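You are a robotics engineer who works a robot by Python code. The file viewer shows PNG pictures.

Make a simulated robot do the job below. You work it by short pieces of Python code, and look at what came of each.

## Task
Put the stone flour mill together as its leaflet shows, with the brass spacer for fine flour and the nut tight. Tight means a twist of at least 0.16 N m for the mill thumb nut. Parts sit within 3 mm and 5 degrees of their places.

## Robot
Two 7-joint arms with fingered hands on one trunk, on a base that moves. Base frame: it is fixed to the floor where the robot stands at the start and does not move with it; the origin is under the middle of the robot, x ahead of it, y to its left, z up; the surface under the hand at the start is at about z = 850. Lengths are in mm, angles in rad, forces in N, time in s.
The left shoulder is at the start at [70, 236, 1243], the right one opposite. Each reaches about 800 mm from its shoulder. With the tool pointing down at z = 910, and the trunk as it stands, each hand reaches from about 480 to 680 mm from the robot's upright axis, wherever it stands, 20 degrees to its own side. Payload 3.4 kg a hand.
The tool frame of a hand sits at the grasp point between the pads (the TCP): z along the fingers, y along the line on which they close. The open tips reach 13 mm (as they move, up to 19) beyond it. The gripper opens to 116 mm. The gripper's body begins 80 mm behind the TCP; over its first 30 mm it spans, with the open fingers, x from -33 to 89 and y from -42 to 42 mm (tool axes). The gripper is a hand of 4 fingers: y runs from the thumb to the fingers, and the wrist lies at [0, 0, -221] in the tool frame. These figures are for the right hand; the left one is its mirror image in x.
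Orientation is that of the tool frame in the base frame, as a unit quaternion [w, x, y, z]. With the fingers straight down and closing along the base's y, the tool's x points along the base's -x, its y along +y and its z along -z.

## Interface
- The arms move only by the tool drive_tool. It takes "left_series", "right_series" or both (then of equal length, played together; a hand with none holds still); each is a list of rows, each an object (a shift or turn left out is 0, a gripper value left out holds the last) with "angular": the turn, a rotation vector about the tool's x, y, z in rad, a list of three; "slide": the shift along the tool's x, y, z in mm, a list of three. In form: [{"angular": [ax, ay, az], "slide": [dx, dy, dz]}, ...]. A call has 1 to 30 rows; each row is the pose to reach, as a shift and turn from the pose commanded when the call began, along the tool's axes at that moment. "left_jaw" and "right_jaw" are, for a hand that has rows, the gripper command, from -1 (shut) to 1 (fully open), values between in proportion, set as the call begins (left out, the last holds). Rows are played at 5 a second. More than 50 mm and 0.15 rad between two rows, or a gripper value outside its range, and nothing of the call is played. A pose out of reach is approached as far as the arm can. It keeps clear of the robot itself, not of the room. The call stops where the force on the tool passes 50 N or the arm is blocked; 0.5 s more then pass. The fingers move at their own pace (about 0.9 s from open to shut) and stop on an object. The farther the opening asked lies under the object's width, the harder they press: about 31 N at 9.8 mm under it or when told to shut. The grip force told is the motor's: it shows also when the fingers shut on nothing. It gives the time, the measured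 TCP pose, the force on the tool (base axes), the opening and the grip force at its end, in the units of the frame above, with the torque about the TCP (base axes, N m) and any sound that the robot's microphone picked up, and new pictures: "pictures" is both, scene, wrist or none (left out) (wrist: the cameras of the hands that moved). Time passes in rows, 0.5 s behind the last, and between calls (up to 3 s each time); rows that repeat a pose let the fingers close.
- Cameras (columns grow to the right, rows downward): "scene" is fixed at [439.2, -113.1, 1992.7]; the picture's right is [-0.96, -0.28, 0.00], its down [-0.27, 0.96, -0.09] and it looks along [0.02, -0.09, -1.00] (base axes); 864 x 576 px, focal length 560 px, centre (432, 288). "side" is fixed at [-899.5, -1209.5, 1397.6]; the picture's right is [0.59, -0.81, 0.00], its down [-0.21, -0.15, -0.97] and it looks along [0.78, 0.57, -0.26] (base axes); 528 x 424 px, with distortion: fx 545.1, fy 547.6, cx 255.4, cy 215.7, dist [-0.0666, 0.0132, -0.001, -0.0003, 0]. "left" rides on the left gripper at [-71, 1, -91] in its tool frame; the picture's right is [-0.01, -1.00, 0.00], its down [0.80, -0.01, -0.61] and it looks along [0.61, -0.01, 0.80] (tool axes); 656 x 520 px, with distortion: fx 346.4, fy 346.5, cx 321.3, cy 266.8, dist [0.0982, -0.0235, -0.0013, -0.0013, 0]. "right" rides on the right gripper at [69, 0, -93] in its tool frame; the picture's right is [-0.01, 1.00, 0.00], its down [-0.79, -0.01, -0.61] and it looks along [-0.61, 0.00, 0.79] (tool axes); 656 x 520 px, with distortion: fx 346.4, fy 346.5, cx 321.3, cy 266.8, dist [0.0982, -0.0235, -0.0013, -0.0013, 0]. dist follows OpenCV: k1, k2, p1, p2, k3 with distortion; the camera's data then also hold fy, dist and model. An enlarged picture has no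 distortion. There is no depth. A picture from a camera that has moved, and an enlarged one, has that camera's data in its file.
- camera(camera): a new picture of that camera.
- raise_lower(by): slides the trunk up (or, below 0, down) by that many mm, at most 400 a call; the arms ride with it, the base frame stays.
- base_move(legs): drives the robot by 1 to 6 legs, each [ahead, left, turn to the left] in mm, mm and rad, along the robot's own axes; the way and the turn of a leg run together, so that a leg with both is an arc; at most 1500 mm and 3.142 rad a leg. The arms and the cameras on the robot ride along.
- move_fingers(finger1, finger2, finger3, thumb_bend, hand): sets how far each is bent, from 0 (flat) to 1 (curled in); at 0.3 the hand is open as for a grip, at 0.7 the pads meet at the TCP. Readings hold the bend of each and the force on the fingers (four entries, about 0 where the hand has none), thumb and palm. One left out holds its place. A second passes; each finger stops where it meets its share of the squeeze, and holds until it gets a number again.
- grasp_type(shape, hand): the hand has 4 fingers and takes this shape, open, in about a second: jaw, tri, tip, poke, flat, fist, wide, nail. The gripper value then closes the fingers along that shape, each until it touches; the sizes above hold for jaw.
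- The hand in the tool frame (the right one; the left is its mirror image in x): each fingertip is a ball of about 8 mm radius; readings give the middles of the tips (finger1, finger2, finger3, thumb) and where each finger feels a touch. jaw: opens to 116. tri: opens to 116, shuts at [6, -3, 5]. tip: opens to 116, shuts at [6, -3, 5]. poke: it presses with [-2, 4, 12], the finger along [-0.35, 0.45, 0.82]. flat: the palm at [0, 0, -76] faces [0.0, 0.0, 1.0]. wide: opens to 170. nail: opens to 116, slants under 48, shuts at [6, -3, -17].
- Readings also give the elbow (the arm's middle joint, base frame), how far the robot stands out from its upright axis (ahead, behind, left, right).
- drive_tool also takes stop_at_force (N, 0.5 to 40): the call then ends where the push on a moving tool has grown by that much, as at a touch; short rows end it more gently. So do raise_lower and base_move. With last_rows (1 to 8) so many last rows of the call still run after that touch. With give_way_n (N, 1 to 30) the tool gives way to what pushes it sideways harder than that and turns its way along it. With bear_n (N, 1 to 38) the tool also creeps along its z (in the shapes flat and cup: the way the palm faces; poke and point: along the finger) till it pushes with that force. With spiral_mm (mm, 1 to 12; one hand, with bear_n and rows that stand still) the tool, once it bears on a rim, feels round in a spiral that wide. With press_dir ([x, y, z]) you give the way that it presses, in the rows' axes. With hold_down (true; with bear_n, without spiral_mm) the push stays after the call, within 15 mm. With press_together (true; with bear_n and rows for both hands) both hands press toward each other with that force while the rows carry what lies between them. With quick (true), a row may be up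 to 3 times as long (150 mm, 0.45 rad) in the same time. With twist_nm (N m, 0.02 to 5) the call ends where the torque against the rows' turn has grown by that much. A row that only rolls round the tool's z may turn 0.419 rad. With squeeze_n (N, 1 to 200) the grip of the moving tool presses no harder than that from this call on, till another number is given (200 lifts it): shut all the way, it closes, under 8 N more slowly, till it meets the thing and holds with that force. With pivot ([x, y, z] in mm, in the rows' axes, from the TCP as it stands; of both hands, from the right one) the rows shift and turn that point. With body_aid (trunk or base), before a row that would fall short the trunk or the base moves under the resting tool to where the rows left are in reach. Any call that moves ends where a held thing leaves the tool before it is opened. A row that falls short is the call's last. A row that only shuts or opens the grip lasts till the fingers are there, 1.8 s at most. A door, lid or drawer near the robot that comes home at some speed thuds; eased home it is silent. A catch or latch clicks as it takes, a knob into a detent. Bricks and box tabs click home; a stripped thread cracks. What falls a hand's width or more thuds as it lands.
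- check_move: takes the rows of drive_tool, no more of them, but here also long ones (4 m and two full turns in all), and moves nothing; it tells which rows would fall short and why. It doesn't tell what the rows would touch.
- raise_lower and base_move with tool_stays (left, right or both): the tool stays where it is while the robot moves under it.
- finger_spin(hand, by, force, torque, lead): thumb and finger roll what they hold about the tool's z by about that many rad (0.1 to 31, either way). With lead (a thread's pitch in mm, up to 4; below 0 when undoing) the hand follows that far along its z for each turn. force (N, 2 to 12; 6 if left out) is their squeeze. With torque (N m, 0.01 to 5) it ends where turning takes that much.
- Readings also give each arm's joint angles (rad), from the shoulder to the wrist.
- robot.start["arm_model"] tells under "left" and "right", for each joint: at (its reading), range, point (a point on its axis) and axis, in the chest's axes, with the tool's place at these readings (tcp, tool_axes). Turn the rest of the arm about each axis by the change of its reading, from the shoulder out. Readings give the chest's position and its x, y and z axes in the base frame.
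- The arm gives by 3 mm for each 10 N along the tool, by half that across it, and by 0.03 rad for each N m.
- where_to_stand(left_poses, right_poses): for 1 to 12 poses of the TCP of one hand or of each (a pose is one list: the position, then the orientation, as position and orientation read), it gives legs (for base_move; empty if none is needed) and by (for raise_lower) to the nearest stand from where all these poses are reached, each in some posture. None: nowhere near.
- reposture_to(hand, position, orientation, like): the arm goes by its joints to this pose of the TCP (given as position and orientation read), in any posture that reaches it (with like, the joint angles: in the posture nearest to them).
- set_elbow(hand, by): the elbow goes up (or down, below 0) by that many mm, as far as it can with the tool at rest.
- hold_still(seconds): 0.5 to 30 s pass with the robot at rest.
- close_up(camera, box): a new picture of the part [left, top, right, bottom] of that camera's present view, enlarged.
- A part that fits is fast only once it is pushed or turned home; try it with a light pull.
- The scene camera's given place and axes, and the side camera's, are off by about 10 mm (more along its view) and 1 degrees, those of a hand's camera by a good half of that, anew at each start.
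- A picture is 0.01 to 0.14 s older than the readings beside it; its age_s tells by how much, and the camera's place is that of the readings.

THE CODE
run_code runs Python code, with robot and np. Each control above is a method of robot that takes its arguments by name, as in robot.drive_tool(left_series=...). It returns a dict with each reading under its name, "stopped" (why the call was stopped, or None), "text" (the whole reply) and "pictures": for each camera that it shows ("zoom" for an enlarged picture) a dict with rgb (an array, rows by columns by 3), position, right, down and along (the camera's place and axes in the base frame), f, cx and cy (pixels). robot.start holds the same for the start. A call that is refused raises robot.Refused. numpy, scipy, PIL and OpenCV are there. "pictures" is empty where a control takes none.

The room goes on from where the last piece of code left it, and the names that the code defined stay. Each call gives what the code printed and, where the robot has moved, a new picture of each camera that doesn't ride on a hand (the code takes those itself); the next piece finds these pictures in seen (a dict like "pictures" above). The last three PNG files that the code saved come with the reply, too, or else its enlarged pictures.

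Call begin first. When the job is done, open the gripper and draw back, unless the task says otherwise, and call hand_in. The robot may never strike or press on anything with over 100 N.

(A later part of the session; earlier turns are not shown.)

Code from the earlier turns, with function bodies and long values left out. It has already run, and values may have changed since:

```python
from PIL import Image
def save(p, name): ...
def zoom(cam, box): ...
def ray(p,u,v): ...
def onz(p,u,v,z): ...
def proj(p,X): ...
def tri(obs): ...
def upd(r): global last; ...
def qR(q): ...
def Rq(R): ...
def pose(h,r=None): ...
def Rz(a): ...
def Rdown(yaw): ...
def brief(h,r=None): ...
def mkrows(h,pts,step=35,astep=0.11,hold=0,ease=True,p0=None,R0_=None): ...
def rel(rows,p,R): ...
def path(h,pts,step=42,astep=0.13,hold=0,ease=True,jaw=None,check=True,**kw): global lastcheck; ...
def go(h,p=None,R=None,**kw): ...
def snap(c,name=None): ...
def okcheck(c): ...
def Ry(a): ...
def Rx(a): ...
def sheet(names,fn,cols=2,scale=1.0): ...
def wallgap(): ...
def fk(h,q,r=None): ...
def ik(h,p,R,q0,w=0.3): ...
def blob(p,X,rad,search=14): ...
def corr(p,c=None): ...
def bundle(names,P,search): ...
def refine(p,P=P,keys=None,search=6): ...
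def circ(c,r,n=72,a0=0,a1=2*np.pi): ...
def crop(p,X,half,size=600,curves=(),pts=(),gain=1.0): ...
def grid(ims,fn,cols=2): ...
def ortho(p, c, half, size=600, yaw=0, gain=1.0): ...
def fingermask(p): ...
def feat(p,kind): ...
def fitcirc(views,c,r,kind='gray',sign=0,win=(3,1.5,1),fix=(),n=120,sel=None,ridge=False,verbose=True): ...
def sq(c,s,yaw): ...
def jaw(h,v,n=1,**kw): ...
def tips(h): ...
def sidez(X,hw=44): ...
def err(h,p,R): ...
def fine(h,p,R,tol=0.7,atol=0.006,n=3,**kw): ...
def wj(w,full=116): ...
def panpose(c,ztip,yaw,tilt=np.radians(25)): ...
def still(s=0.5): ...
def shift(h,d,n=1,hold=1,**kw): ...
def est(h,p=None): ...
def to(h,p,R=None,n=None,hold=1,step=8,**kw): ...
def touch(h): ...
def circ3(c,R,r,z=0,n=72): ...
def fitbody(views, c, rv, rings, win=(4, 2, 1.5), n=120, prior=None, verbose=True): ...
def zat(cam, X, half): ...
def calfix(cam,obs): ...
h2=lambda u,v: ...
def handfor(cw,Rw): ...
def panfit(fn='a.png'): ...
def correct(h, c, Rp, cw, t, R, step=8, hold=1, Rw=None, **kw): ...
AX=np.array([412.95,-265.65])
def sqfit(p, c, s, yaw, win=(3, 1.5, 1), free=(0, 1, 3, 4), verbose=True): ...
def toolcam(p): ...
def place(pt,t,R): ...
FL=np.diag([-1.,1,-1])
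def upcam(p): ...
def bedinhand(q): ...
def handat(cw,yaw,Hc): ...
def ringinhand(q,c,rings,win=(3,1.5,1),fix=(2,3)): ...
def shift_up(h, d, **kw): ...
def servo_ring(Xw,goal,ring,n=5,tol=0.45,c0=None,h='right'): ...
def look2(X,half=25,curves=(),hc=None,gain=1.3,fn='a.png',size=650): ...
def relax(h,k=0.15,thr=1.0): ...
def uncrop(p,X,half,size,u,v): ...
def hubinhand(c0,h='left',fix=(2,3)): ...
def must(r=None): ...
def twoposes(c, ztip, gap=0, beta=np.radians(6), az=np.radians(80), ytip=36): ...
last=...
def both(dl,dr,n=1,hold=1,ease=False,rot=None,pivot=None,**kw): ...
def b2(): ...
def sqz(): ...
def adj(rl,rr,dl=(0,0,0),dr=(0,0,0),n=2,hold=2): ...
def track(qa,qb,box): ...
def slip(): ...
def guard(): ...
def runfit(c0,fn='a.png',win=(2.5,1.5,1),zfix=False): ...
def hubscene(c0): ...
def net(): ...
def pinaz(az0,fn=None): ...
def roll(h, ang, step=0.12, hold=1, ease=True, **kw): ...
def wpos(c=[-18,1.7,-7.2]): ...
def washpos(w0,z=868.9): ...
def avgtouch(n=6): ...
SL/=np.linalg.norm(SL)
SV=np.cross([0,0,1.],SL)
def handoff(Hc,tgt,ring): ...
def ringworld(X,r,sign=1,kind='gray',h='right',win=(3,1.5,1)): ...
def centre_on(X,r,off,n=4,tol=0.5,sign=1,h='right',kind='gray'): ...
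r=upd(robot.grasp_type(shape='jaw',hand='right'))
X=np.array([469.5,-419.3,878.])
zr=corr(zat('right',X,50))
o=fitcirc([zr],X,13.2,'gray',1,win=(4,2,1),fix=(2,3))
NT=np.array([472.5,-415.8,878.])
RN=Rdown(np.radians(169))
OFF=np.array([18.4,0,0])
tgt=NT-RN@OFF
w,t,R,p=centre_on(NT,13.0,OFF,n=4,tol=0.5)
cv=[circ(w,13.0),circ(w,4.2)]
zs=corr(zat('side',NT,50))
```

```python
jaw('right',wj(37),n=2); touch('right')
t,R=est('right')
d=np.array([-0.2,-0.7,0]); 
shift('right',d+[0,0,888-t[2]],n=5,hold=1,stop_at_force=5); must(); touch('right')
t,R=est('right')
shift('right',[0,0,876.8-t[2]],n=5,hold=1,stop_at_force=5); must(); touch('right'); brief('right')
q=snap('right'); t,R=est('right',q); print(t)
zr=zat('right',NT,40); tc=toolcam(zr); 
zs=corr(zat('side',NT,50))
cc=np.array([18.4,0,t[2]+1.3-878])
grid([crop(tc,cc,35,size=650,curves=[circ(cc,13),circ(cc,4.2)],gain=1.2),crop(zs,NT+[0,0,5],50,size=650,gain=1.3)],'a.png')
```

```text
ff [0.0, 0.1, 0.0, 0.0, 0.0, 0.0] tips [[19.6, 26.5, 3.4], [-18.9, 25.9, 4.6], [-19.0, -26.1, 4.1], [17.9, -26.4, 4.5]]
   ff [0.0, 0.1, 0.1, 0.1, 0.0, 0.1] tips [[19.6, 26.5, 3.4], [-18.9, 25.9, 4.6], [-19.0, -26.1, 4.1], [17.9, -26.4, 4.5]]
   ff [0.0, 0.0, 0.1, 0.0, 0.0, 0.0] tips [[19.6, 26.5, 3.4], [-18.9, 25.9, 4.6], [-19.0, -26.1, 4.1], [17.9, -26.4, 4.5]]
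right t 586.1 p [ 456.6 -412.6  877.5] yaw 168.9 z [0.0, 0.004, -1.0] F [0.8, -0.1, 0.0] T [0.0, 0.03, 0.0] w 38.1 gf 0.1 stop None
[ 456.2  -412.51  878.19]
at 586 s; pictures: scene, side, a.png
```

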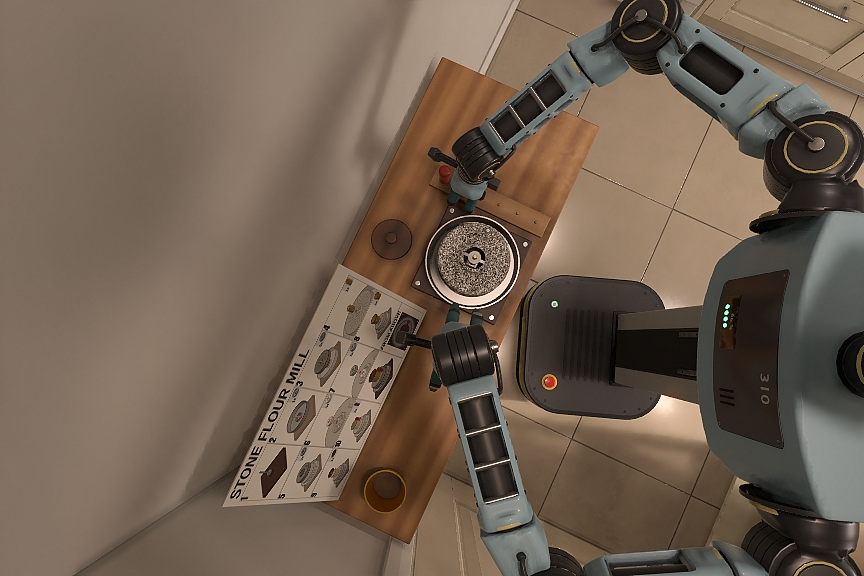

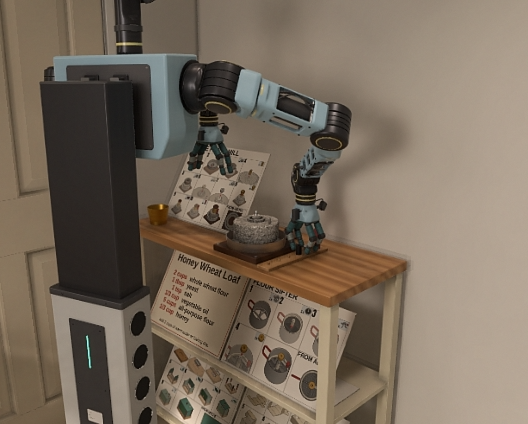

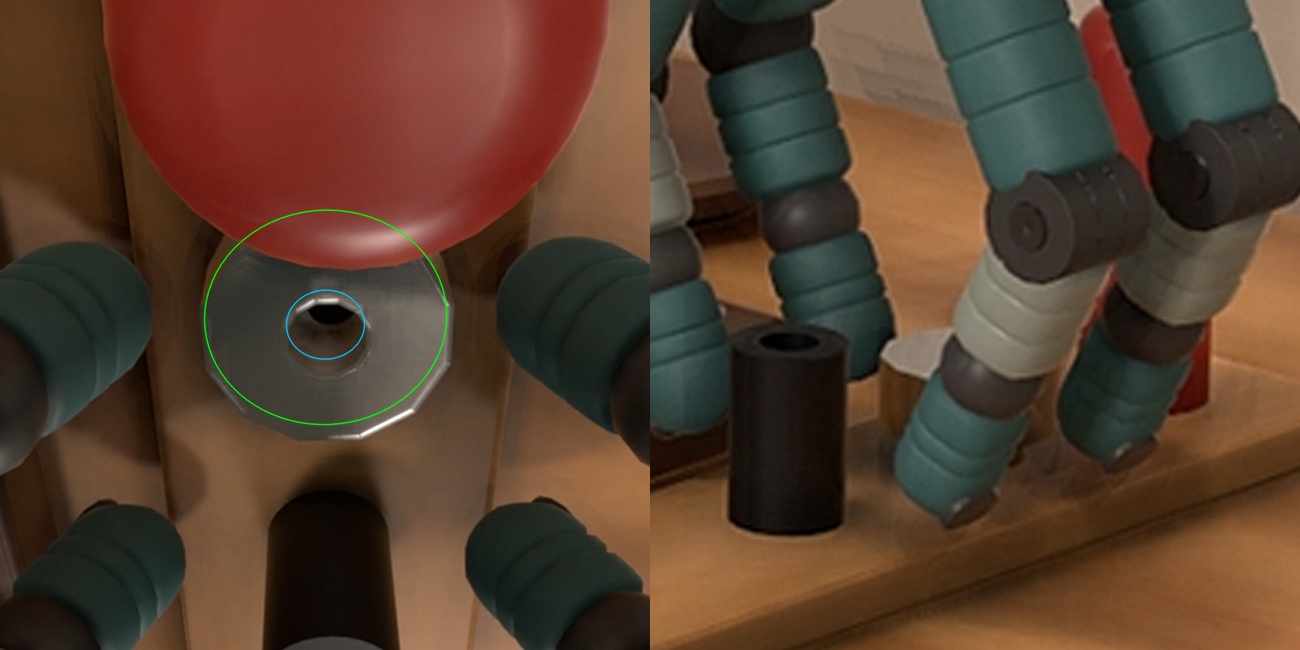

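```python
upd(robot.drive_tool(right_series=[{'slide':[-1.0,0.2,1.0]}]*2,squeeze_n=16)); touch('right')
r=upd(robot.move_fingers(finger1=0.72,thumb_bend=0.72,hand='right')); touch('right'); brief('right')
still(0.6); touch('right')
zr=zat('right',NT,40); tc=toolcam(zr); 
zs=corr(zat('side',NT,50))
cc=np.array([18.4,0,-1.0])
grid([crop(tc,cc,35,size=650,curves=[circ(cc,13),circ(cc,4.2)],gain=1.2),crop(zs,NT+[0,0,5],50,size=650,gain=1.3)],'a.png')
```

```text
ff [0.1, 0.0, 0.1, 0.0, 0.0, 0.0] tips [[19.6, 26.5, 3.4], [-18.9, 25.9, 4.6], [-19.0, -26.1, 4.1], [17.9, -26.4, 4.5]]
   ff [5.5, 0.1, 0.0, 0.0, 7.1, 0.0] tips [[19.0, 25.0, 6.7], [-18.9, 25.9, 4.6], [-19.0, -26.1, 4.1], [18.5, -14.0, 6.8]]
    right_touch [[18.9, 20.0, 6.2], None, None, [18.9, -9.4, 7.4]]
right t 587.8 p [ 452.7 -411.5  877.5] yaw 169.0 z [0.002, 0.002, -1.0] F [0.7, 2.2, 1.4] T [0.0, -0.05, 0.05] w 23.9 gf 6.7 stop None
   ff [5.4, 0.1, 0.0, 0.0, 7.0, 0.0] tips [[18.9, 23.6, 6.8], [-18.9, 25.9, 4.6], [-19.0, -26.1, 4.1], [19.7, -15.6, 7.0]]
    right_touch [[19.3, 18.6, 7.1], None, None, [19.3, -9.1, 6.9]]
at 588 s; pictures: scene, side, a.png
```

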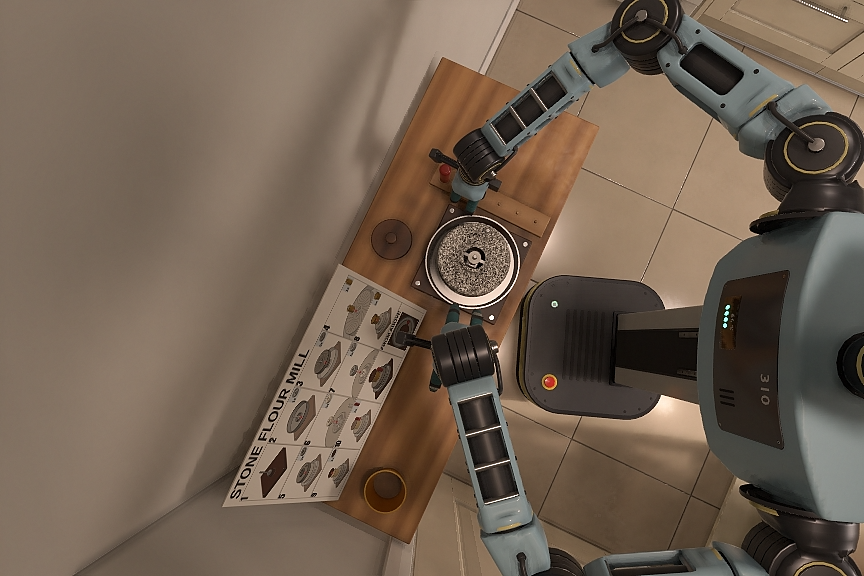

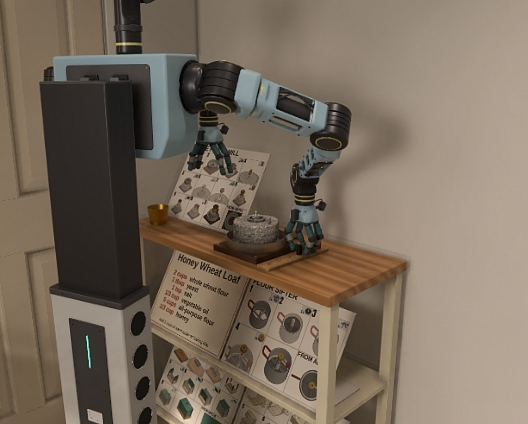

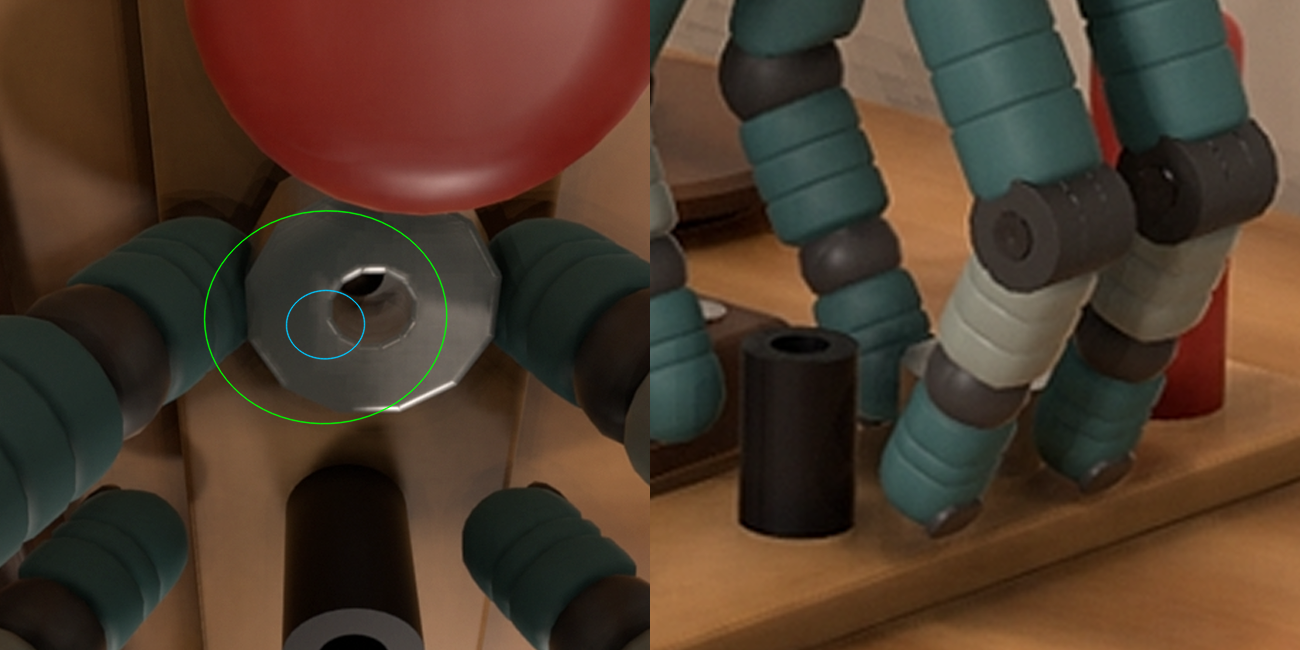

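```python
shift('right',[0,0,4],n=4,hold=1,stop_at_force=5); touch('right'); brief('right'); must()
shift('right',[0,0,10],n=5,hold=1,stop_at_force=5); touch('right'); brief('right'); must()
zr=zat('right',NT+[0,0,12],40); tc=toolcam(zr); 
zs=corr(zat('side',NT,50))
grid([crop(tc,cc,35,size=650,curves=[circ(cc,13),circ(cc,4.2)],gain=1.2),crop(zs,NT+[0,0,5],50,size=650,gain=1.3)],'a.png')
```

```text
ff [6.1, 0.0, 0.1, 0.0, 6.2, 0.1] tips [[19.5, 25.0, 7.5], [-18.9, 25.9, 4.6], [-19.0, -26.1, 4.1], [19.4, -13.6, 7.2]]
    right_touch [[19.3, 19.1, 7.8], None, None, [19.0, -8.4, 7.0]]
right t 589.6 p [ 454.1 -413.   880.5] yaw 168.9 z [0.0, 0.002, -1.0] F [0.2, -0.9, -0.4] T [-0.02, -0.06, -0.03] w 23.9 gf 5.8 stop None
   ff [6.2, 0.0, 0.1, 0.0, 6.2, 0.0] tips [[19.5, 25.0, 7.5], [-18.9, 25.9, 4.6], [-19.0, -26.1, 4.1], [19.4, -13.6, 7.2]]
    right_touch [[18.5, 19.7, 6.9], None, None, [19.4, -8.6, 7.5]]
right t 591.0 p [ 454.1 -412.1  890.4] yaw 168.9 z [0.002, 0.004, -1.0] F [-0.3, -0.3, -0.7] T [0.05, 0.03, -0.02] w 23.9 gf 6.1 stop None
at 591 s; pictures: scene, side, a.png
```

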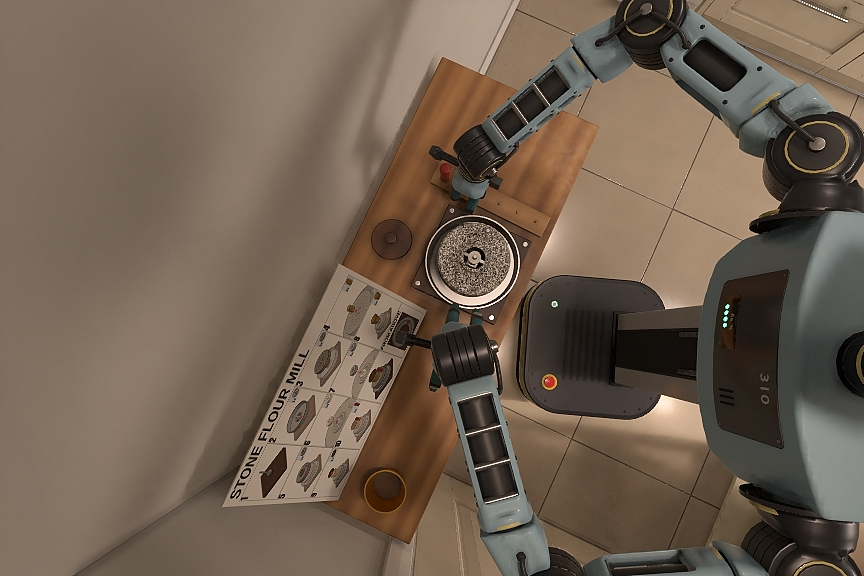

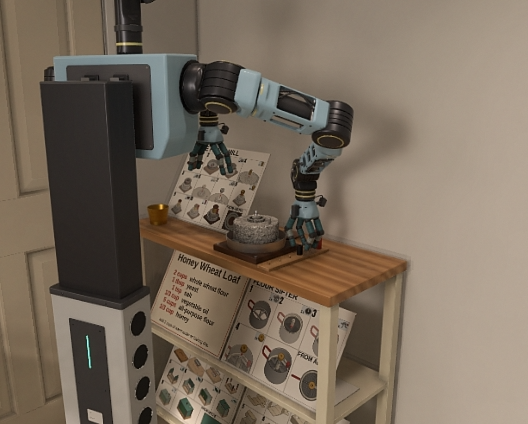

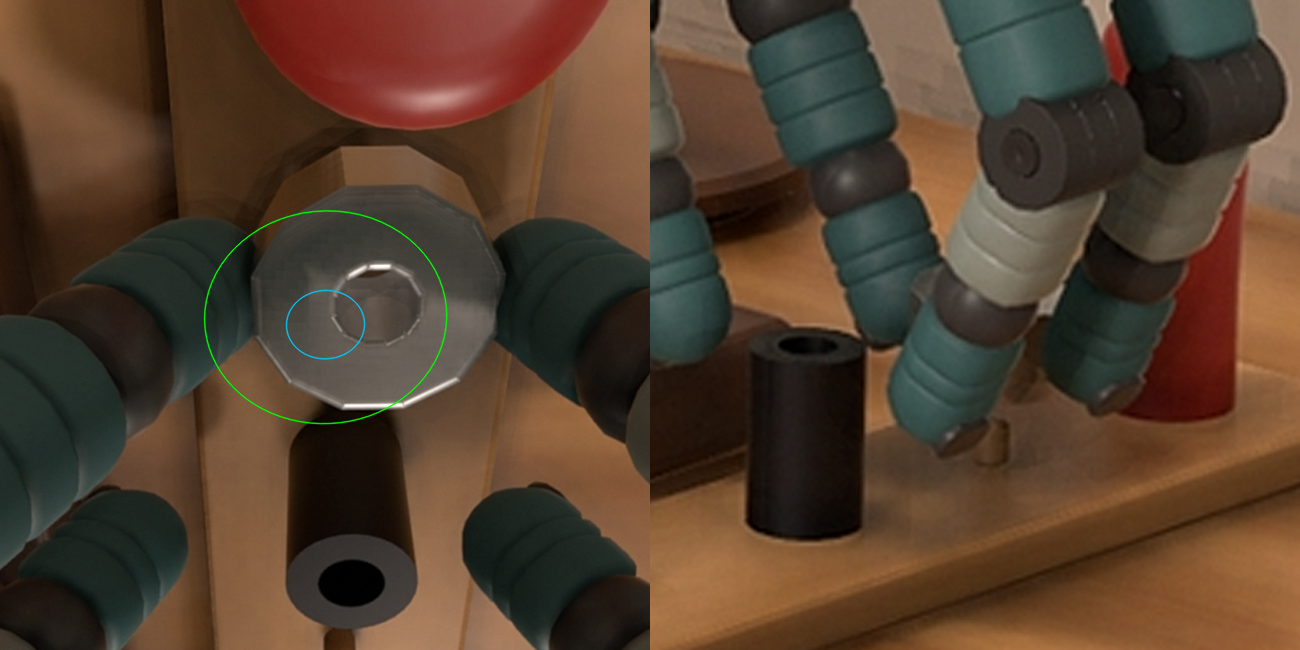

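```python
shift('right',[0,0,140],n=16,hold=1,stop_at_force=8); touch('right'); brief('right'); must()
NH=np.array([19.5,5.6,0])
R=Rdown(np.radians(170)); tgt=np.r_[AX[:2],1030]-R@NH
go('right',tgt,R,step=10); touch('right'); brief('right'); must()
print(last['right_joint angles'])
am=robot.start['arm_model']['right']
try:
    print([j['range'] for j in am['joints']])
except Exception as e: print(am)
for sgn in (1,-1):
    rows=[{'angular':[0,0,sgn*np.radians(10*(i+1))],'slide':[0,0,40]} for i in range(20)]
    r=robot.check_move(right_series=rows); print(sgn,r['text'])
```

```text
ff [6.1, 0.0, 0.1, 0.0, 6.2, 0.0] tips [[19.5, 25.0, 7.5], [-18.9, 25.9, 4.6], [-19.0, -26.1, 4.1], [19.4, -13.6, 7.2]]
    right_touch [[19.0, 19.0, 8.0], None, None, [19.4, -8.3, 7.1]]
right t 597.4 p [ 456.  -412.  1030.1] yaw 168.9 z [-0.008, 0.005, -1.0] F [0.3, -0.3, -0.8] T [-0.03, 0.0, 0.02] w 23.9 gf 6.3 stop None
   ff [6.2, 0.1, 0.1, 0.0, 6.1, 0.1] tips [[19.5, 25.0, 7.5], [-18.9, 25.9, 4.6], [-19.0, -26.1, 4.1], [19.4, -13.6, 7.2]]
    right_touch [[19.2, 19.8, 7.2], None, None, [19.1, -7.4, 7.3]]
right t 602.6 p [ 394.2 -254.5 1029.5] yaw 169.9 z [0.002, -0.002, -1.0] F [0.2, 1.0, 0.3] T [-0.02, 0.04, 0.06] w 23.9 gf 6.9 stop None
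[1.335, 0.742, -1.616, 1.918, -1.81, 1.443, -0.017]
{'at': [0.54542, 1.87047, -0.19583, 2.23646, -1.14127, 1.69018, 2.15112], 'range': [[-1.15192, 2.96706], [-0.40143, 2.56563], [-2.56563, 2.56563], [0.03491, 2.51327], [-2.86234, 2.86234], [-2.00713, 2.00713], [-3.00197, 3.00197]], 'point': [[67.4, -167.2, 0.5], [67.4, -234.1, 0.6], [54.8, -312.4, 21.4], [52.1, -496.9, 80.1], [145.8, -466.5, 103.7], [317.0, -354.0, 128.5], [317.2, -354.1, 73.5]], 'axis': [[0.0, -1.0, 0.0016], [-0.8538, -0.0008, -0.5206], [-0.1536, -0.955, 0.2536], [-0.3218, 0.291, 0.901], [0.8297, 0.5451, 0.1203], [-0.5487, 0.836, -0.0038], [0.0031, -0.0025, -1.0]], 'slides': [False, False, False, False, False, False, False], 'tcp': [317.7, -354.6, -92.9], 'tool_axes': [[-1.0, -0.0004, -0.0031], [-0.0004, 1.0, -0.0025], [0.0031, -0.0025, -1.0]]}
1 every row is in reach
right fingertips at the last pose, as now bent (base frame): [[390.0, -226.0, 982.0], [424.0, -244.0, 985.0], [398.0, -289.0, 985.0], [371.0, -260.0, 982.0]]
-1 right hand would fall short: row 18, 19, 20 (row 18: joint 7 at its end (1 is at the shoulder); short by 0.0 mm and 0.105 rad; another posture of the arm reaches the last pose; with body_aid the robot looks for a place from which the rows are in reach)
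right fingertips at the last pose, as now bent (base frame): [[371.0, -236.0, 982.0], [408.0, -228.0, 985.0], [418.0, -279.0, 985.0], [378.0, -274.0, 982.0]]
at 603 s; pictures: scene, side
```

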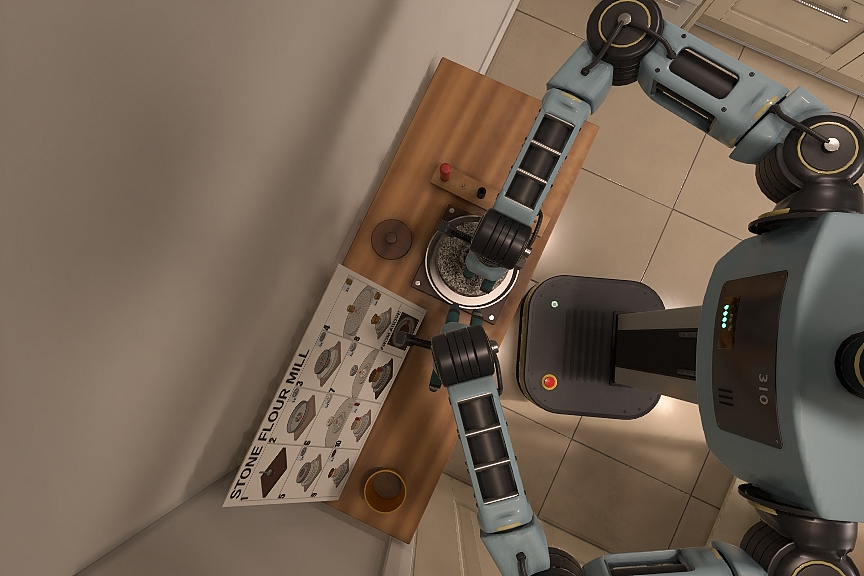

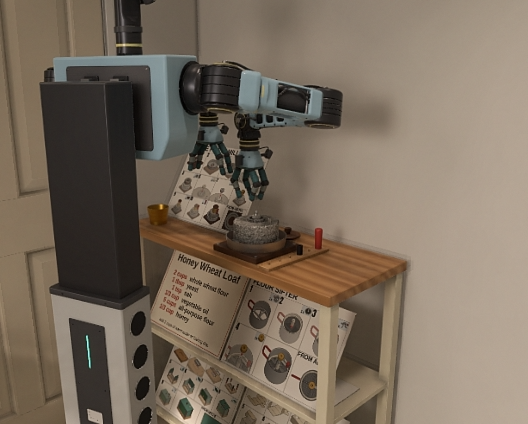

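```python
print(wallgap())
pl,Rl=pose('left')
go('left',pl+[0,45,20],Rl,step=10); must(); print(wallgap()); brief('left')
R=Rdown(np.radians(215)); tgt=np.r_[AX[:2],1012]-R@NH
go('right',tgt,R,step=5); touch('right'); brief('right'); must()
X=np.r_[AX[:2],995]
zs=corr(zat('side',X,45)); zr=zat('right',np.r_[AX[:2],1005],40); tc=toolcam(zr)
cc=np.array([19.5,5.6,1.0])
grid([crop(tc,cc,35,size=650,curves=[circ(cc,13),circ(cc,4.2)],gain=1.3),crop(zs,X,45,size=650,gain=1.4)],'a.png')
```

```text
170.7288
142.8656
left t 604.5 p [ 407.7  -44.5 1109. ] yaw 0.2 z [0.006, 0.0, -1.0] F [-0.2, 0.4, -0.8] T [0.04, -0.04, 0.01] w 115.5 gf 0.0 stop None
   ff [6.0, 0.0, 0.0, 0.1, 6.2, 0.0] tips [[19.5, 25.0, 7.5], [-18.9, 25.9, 4.6], [-19.0, -26.1, 4.1], [19.4, -13.6, 7.2]]
    right_touch [[19.2, 19.1, 7.7], None, None, [18.5, -8.3, 6.9]]
right t 606.6 p [ 394.8 -274.4 1009.6] yaw -144.6 z [-0.001, 0.002, -1.0] F [0.0, -0.8, -0.8] T [-0.01, 0.04, -0.01] w 23.9 gf 6.0 stop None
at 607 s; pictures: scene, side, a.png
```

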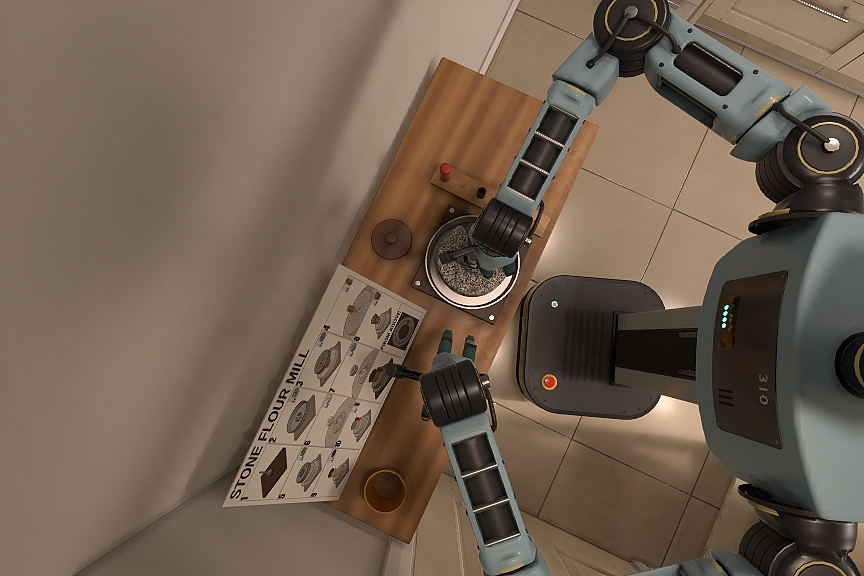

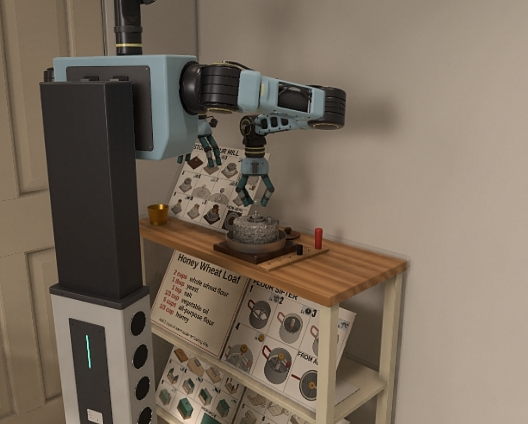

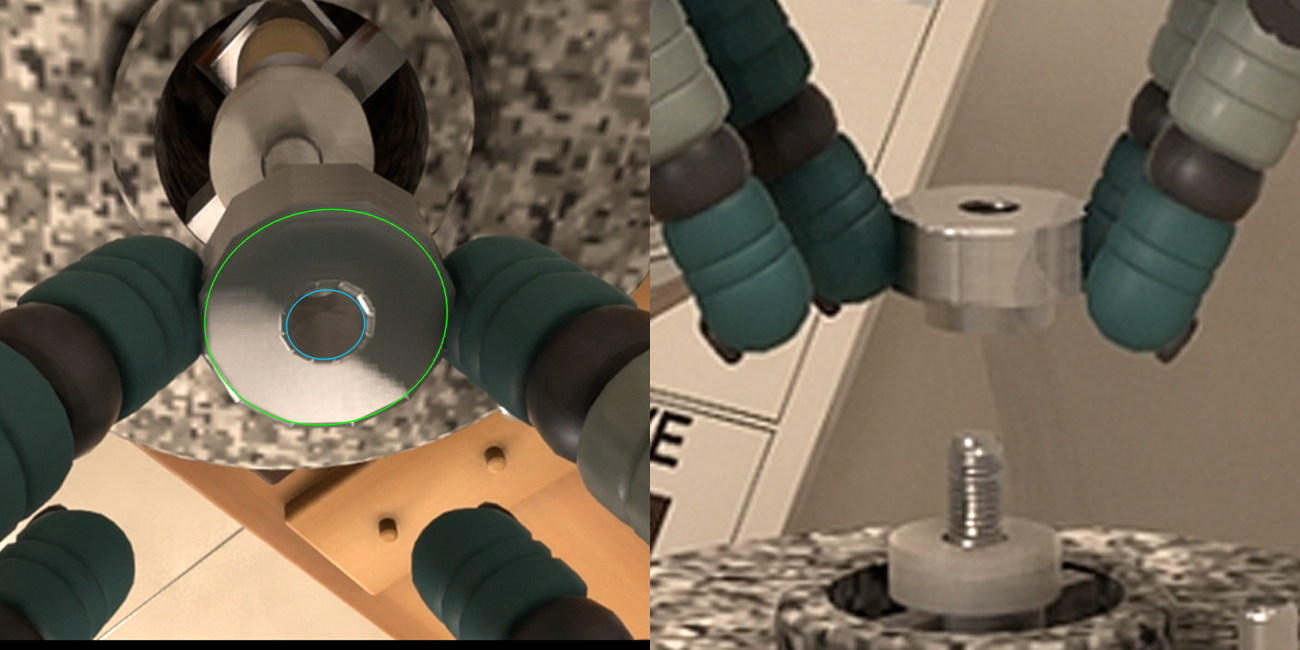

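```python
SL3=np.r_[SL[:2],0]; SV3=np.r_[SV[:2],0]
shift('right',-2.0*SL3+[0,0,-12],n=5,hold=1,stop_at_force=4); must(); brief('right')
def nutlook(fn='a.png',zc=985,half=28):
    X=np.r_[AX[:2],zc]
    zs=corr(zat('side',X,half)); zr=zat('right',np.r_[AX[:2],zc],40); tc=toolcam(zr)
    return zs,tc
zs,tc=nutlook()
X=np.r_[AX[:2],985]
cv=[circ(np.r_[AX[:2],965],12),circ(np.r_[AX[:2],979],3),circ(np.r_[AX[:2],1000],13.2),circ(np.r_[AX[:2],984],9)]
cc=np.array([19.6,5.8,1.0]); cw=cc+[0,0,35]
grid([crop(tc,cc+[0,0,15],35,size=700,curves=[circ(cc,13),circ(cc,4.6),circ(cw,12),circ(cw+[0,0,9],21)],gain=1.3),crop(zs,X,28,size=700,curves=cv,gain=1.4)],'a.png')
```

```text
right t 608.0 p [ 391.6 -272.9  999.8] yaw -144.6 z [-0.001, 0.002, -1.0] F [-0.3, 0.0, -0.3] T [0.0, -0.02, -0.01] w 23.9 gf 5.9 stop None
at 608 s; pictures: scene, side, a.png
```

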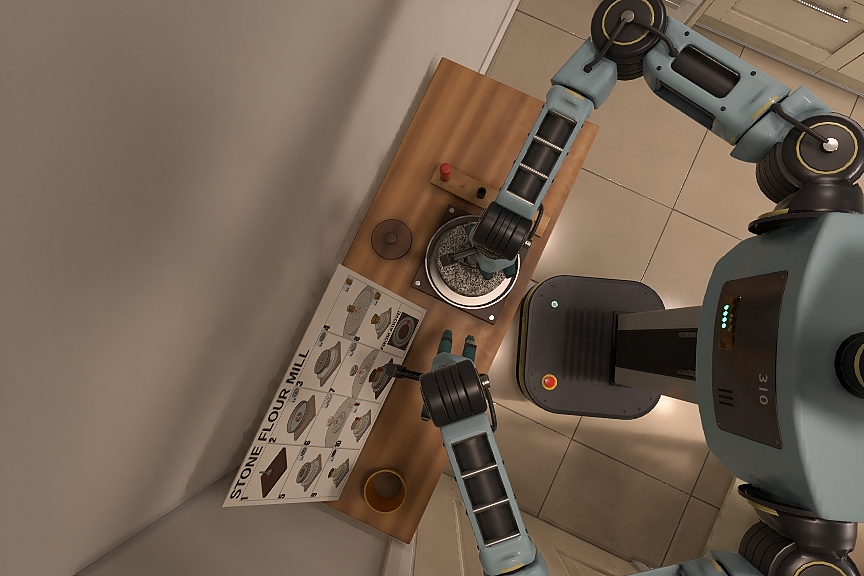

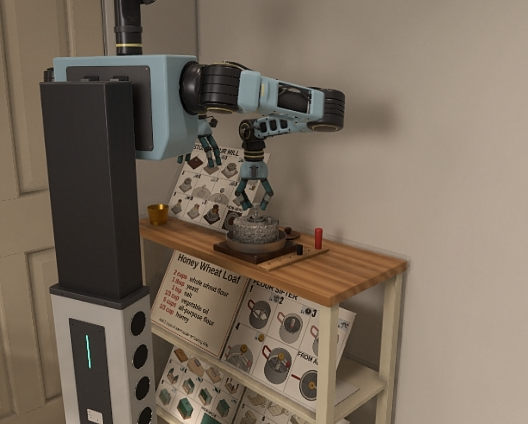

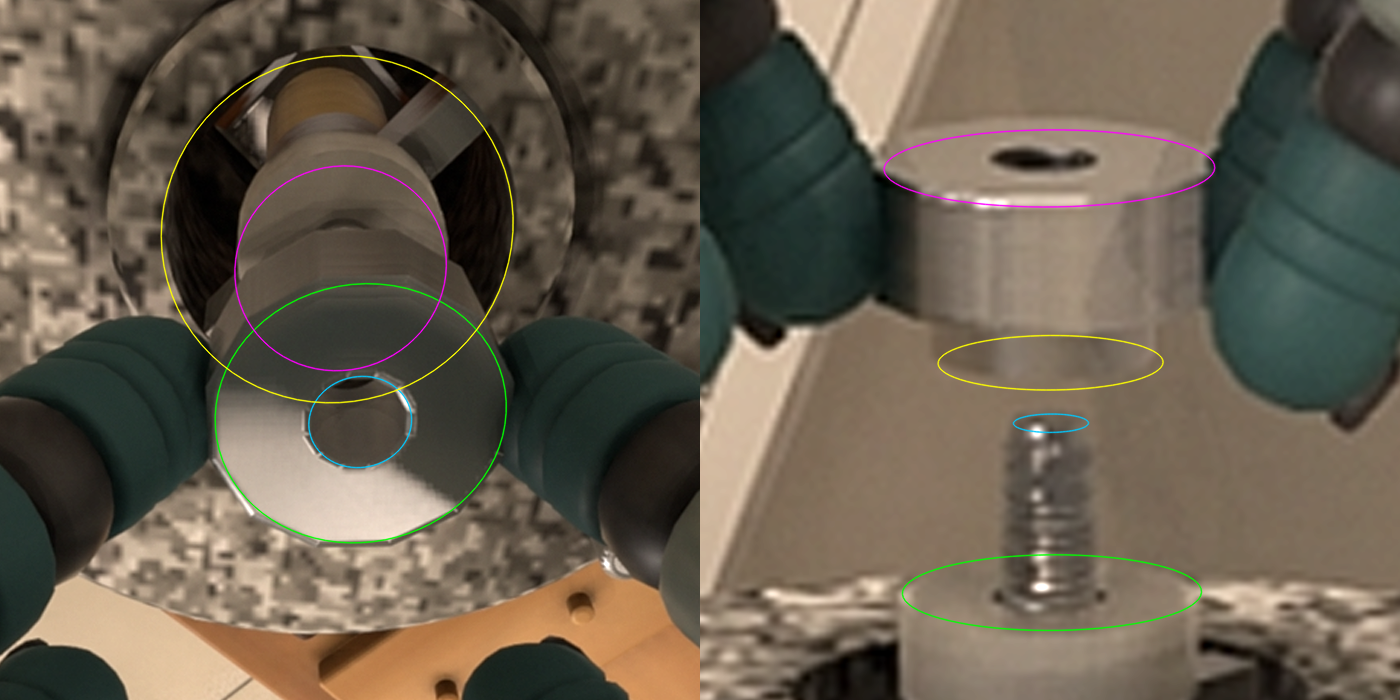

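```python
print(FL)
zr=zat('right',np.r_[AX[:2],975],40); pu=upcam(zr)
cn=FL@np.array([19.6,5.8,1.0])
oe=fitcirc([pu],cn+[0,0,-44.7],21,'gray',1,win=(2.5,1.2,0.8),fix=(2,))
on=fitcirc([pu],cn,4.5,'gray',0,win=(1,0.6),fix=(2,))
print(cn)
ow=np.r_[oe[:2],cn[2]-35.7]
im=crop(pu,cn+[0,0,-28],28,size=900,curves=[circ(oe[:3],oe[3]),circ(ow,12),circ(ow+[0,0,-8],12),circ(ow,4.4),circ(on[:3],on[3]),circ(on[:3]+[0,0,-11],13.2)],gain=1.8)
Image.fromarray(im).save('a.png')
```

```text
[[-1.  0.  0.]
 [ 0.  1.  0.]
 [ 0.  0. -1.]]
  circle [-20.41   6.28 -45.7   20.99] n 105 med 0.05
  circle [-19.42   5.49  -1.     4.6 ] n 119 med 0.07
[-19.6   5.8  -1. ]
at 608 s; pictures: a.png
```

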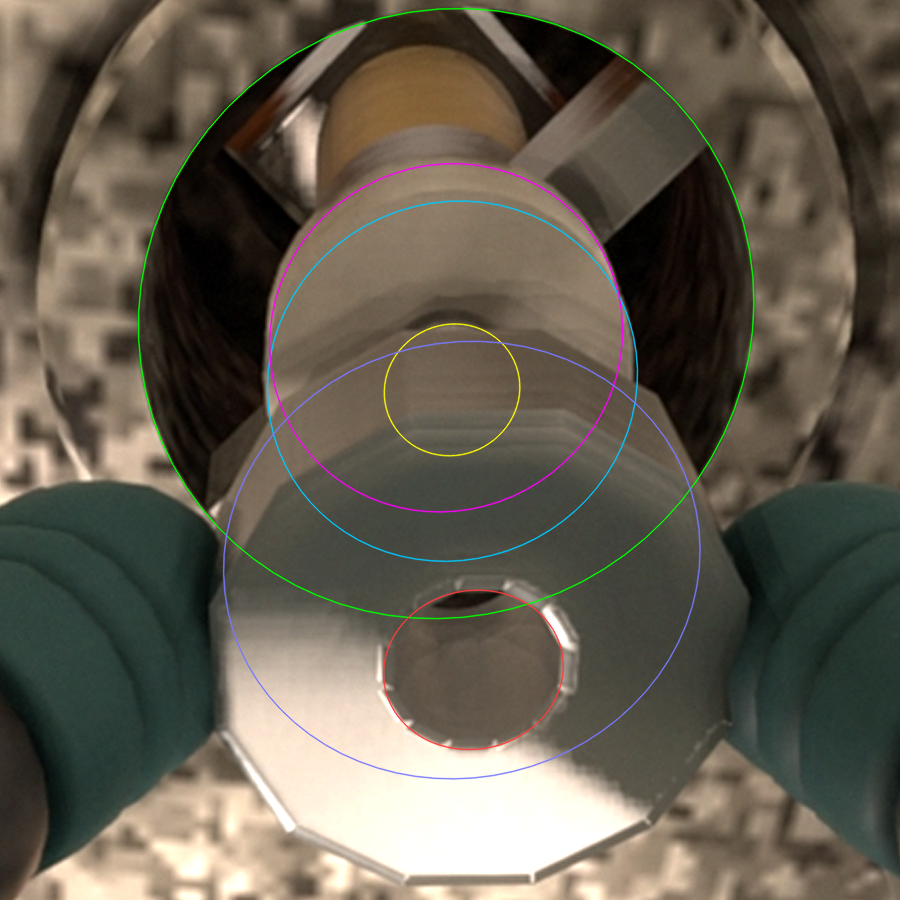

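```python
def nutview(fn='a.png',zc=982,half=28,ztop=None):
    X=np.r_[AX[:2],zc]
    zs=corr(zat('side',X,half)); zr=zat('right',np.r_[AX[:2],975],40); pu=upcam(zr)
    cv=[circ(np.r_[AX[:2],965],12)]
    if ztop: cv+=[circ(np.r_[AX[:2],ztop],13.2),circ(np.r_[AX[:2],ztop-16],9)]
    cn=FL@np.array([19.6,5.8,1.0])
    grid([crop(pu,cn+[0,0,-12],35,size=700,curves=[circ(cn,13),circ(cn,4.6)],gain=1.5),crop(zs,X,half,size=700,curves=cv,gain=1.4)],fn)
    return zs,pu
upd(robot.drive_tool(right_series=[{'slide':[0.5,0.45,1.5]},{'slide':[0.5,0.45,3.5]},{'slide':[0.5,0.45,3.5]}],stop_at_force=3)); brief('right')
zs,pu=nutview(ztop=997.2)
oe=fitcirc([pu],cn+[0,0,-41.2],21,'gray',1,win=(2.5,1.2,0.8),fix=(2,))
```

```text
right t 608.9 p [ 392.8 -272.9  996.5] yaw -144.6 z [-0.001, 0.002, -1.0] F [0.6, 0.1, -0.5] T [0.0, 0.04, 0.01] w 23.9 gf 5.8 stop None
  circle [-19.94   6.07 -42.2   21.  ] n 104 med 0.05
at 609 s; pictures: scene, side, a.png
```

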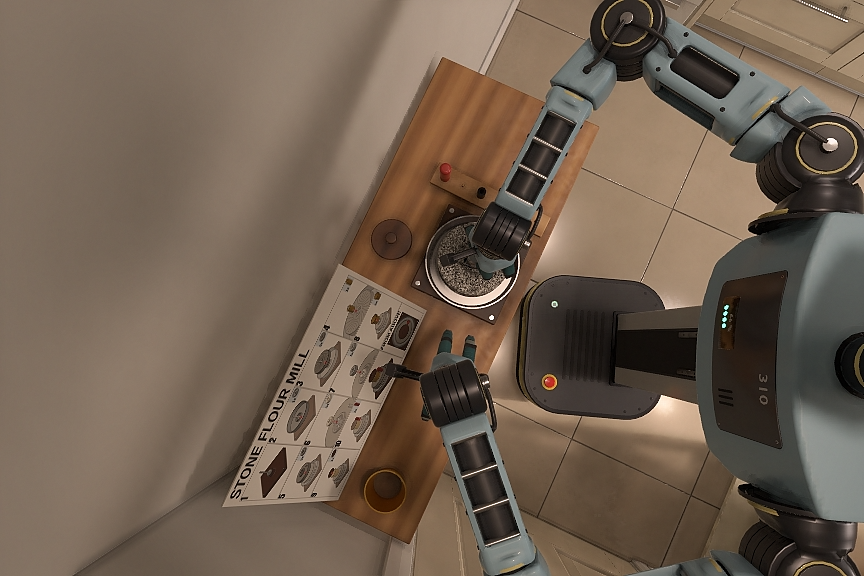

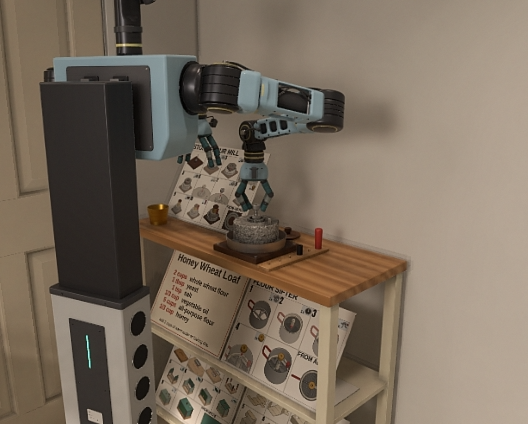

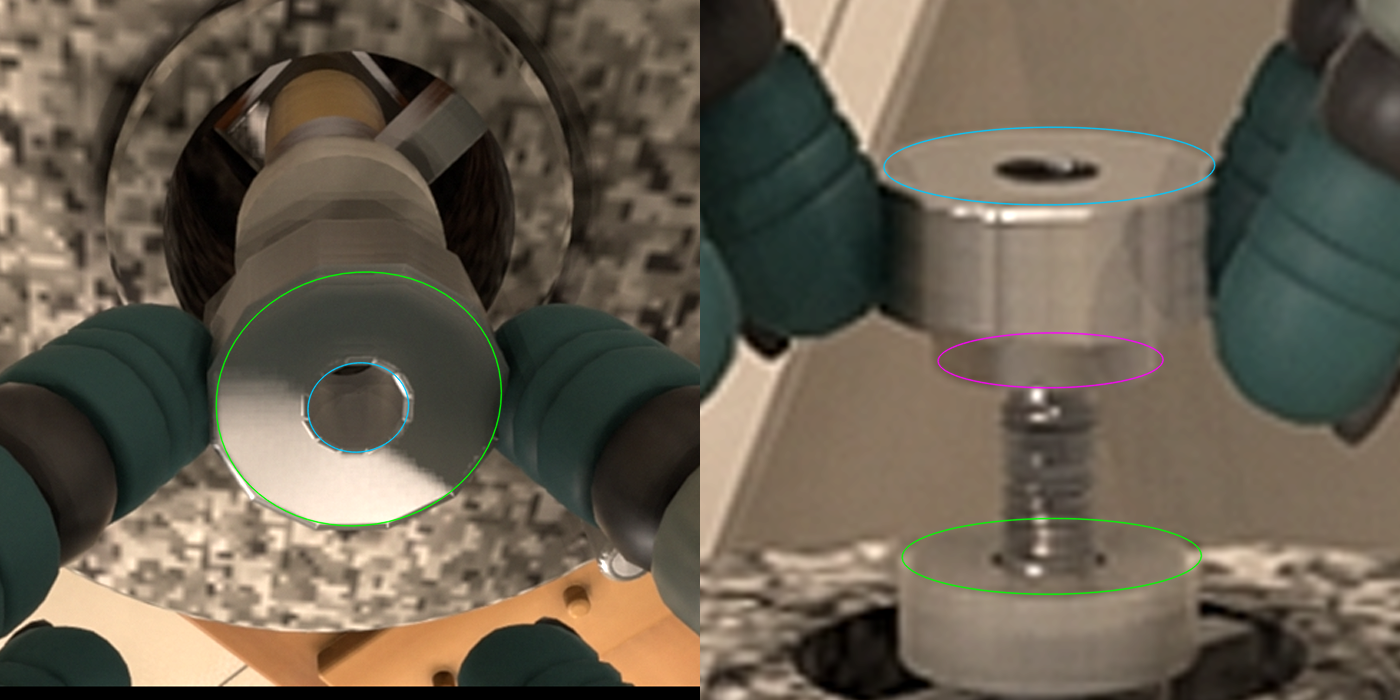

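```python
rows=[{'slide':[0,0.2,0.5*(i+1)]} for i in range(14)]
upd(robot.drive_tool(right_series=rows,stop_at_force=2.5)); brief('right'); touch('right')
r=still(0.6); print(last['right_mean force'])
zs,pu=nutview(ztop=994)
```

```text
right t 612.2 p [ 392.7 -272.2  989.2] yaw -144.6 z [-0.001, 0.002, -1.0] F [0.2, 0.1, -1.1] T [-0.01, -0.02, -0.01] w 23.9 gf 6.1 stop None
   ff [6.4, 0.0, 0.0, 0.0, 6.1, 0.0] tips [[19.5, 25.0, 7.5], [-18.9, 25.9, 4.6], [-19.0, -26.1, 4.1], [19.4, -13.6, 7.2]]
    right_touch [[19.0, 18.7, 7.0], None, None, [18.4, -7.5, 8.0]]
[0.69, 0.03, -0.49]
at 613 s; pictures: scene, side, a.png
```

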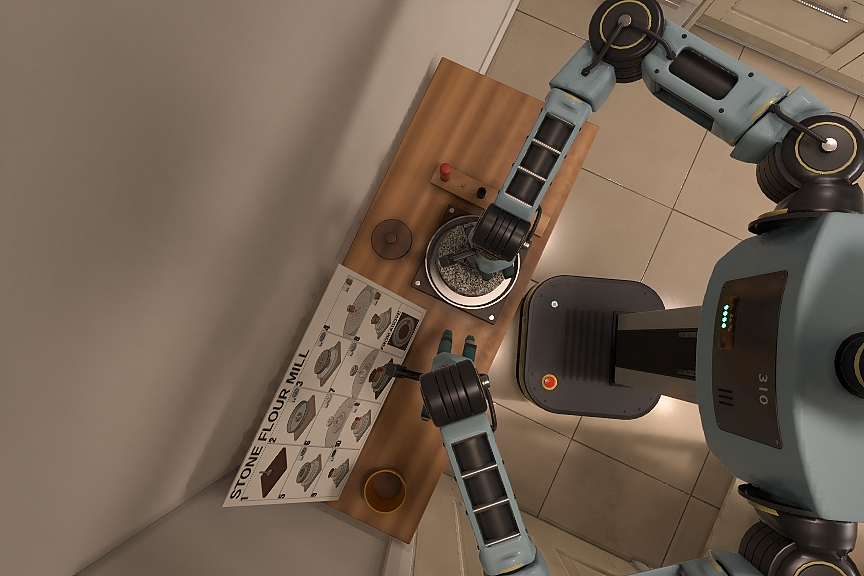

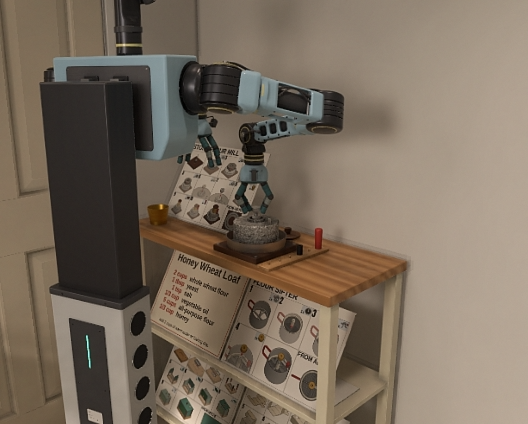

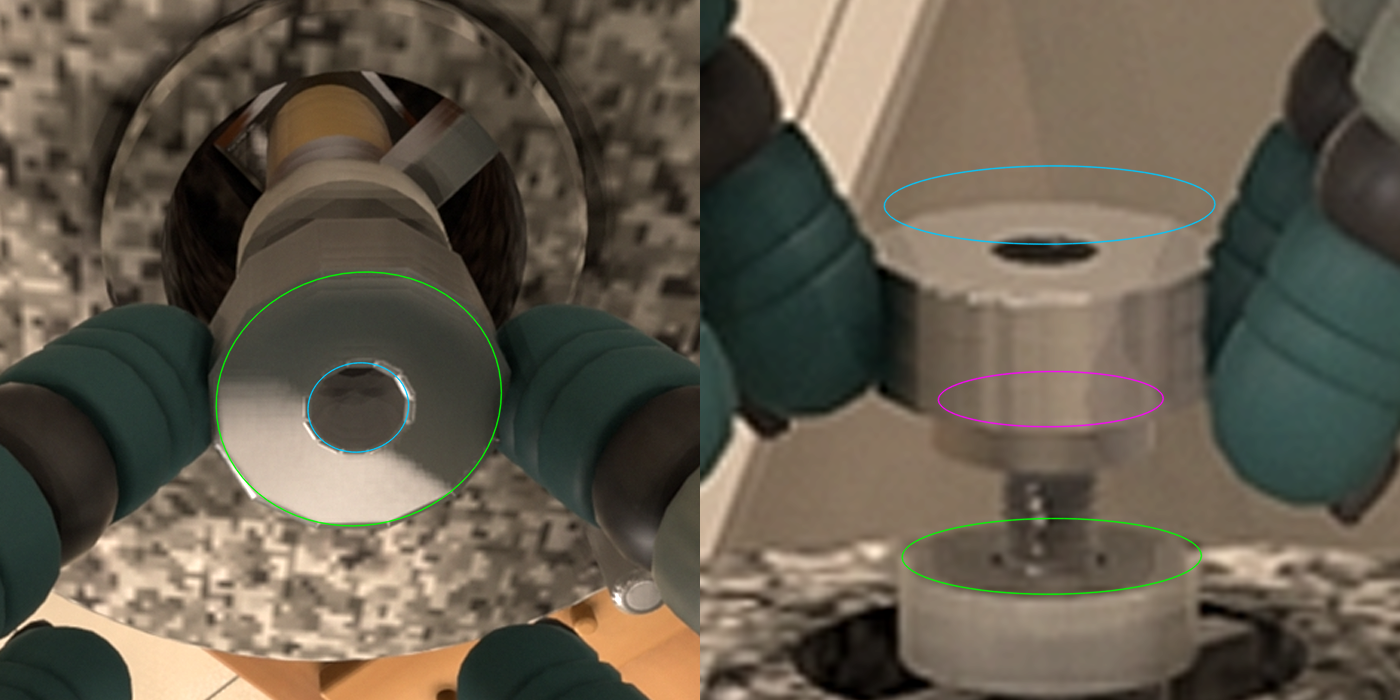

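```python
rows=[{'slide':[0,0,0.5*(i+1)]} for i in range(10)]
upd(robot.drive_tool(right_series=rows,stop_at_force=2.0)); brief('right'); touch('right'); print(last['text'].split('\n')[:3])
r=still(0.6); print(last['right_mean force'])
zs,pu=nutview(ztop=988)
```

```text
right t 615.1 p [ 394.3 -272.   986. ] yaw -144.6 z [-0.002, -0.001, -1.0] F [1.4, 0.9, -2.0] T [-0.04, 0.01, 0.01] w 23.9 gf 6.3 stop stopped in row 9 (right hand): the force on the tool changed by as much as was asked; the commanded pose now lies on the row's line, as far along as the tool got
   ff [5.9, 0.1, 0.0, 0.0, 5.9, 0.0] tips [[19.5, 25.0, 7.5], [-18.9, 25.9, 4.6], [-19.0, -26.1, 4.1], [19.4, -13.6, 7.2]]
    right_touch [[18.8, 18.2, 7.4], None, None, [19.4, -8.0, 7.5]]
['t: 615.1', 'left_position: [407.7, -44.5, 1109.1]', 'left_orientation: [0.003, -0.002, 1.0, 0.0]']
[0.8, 0.3, -1.82]
at 616 s; pictures: scene, side, a.png
```

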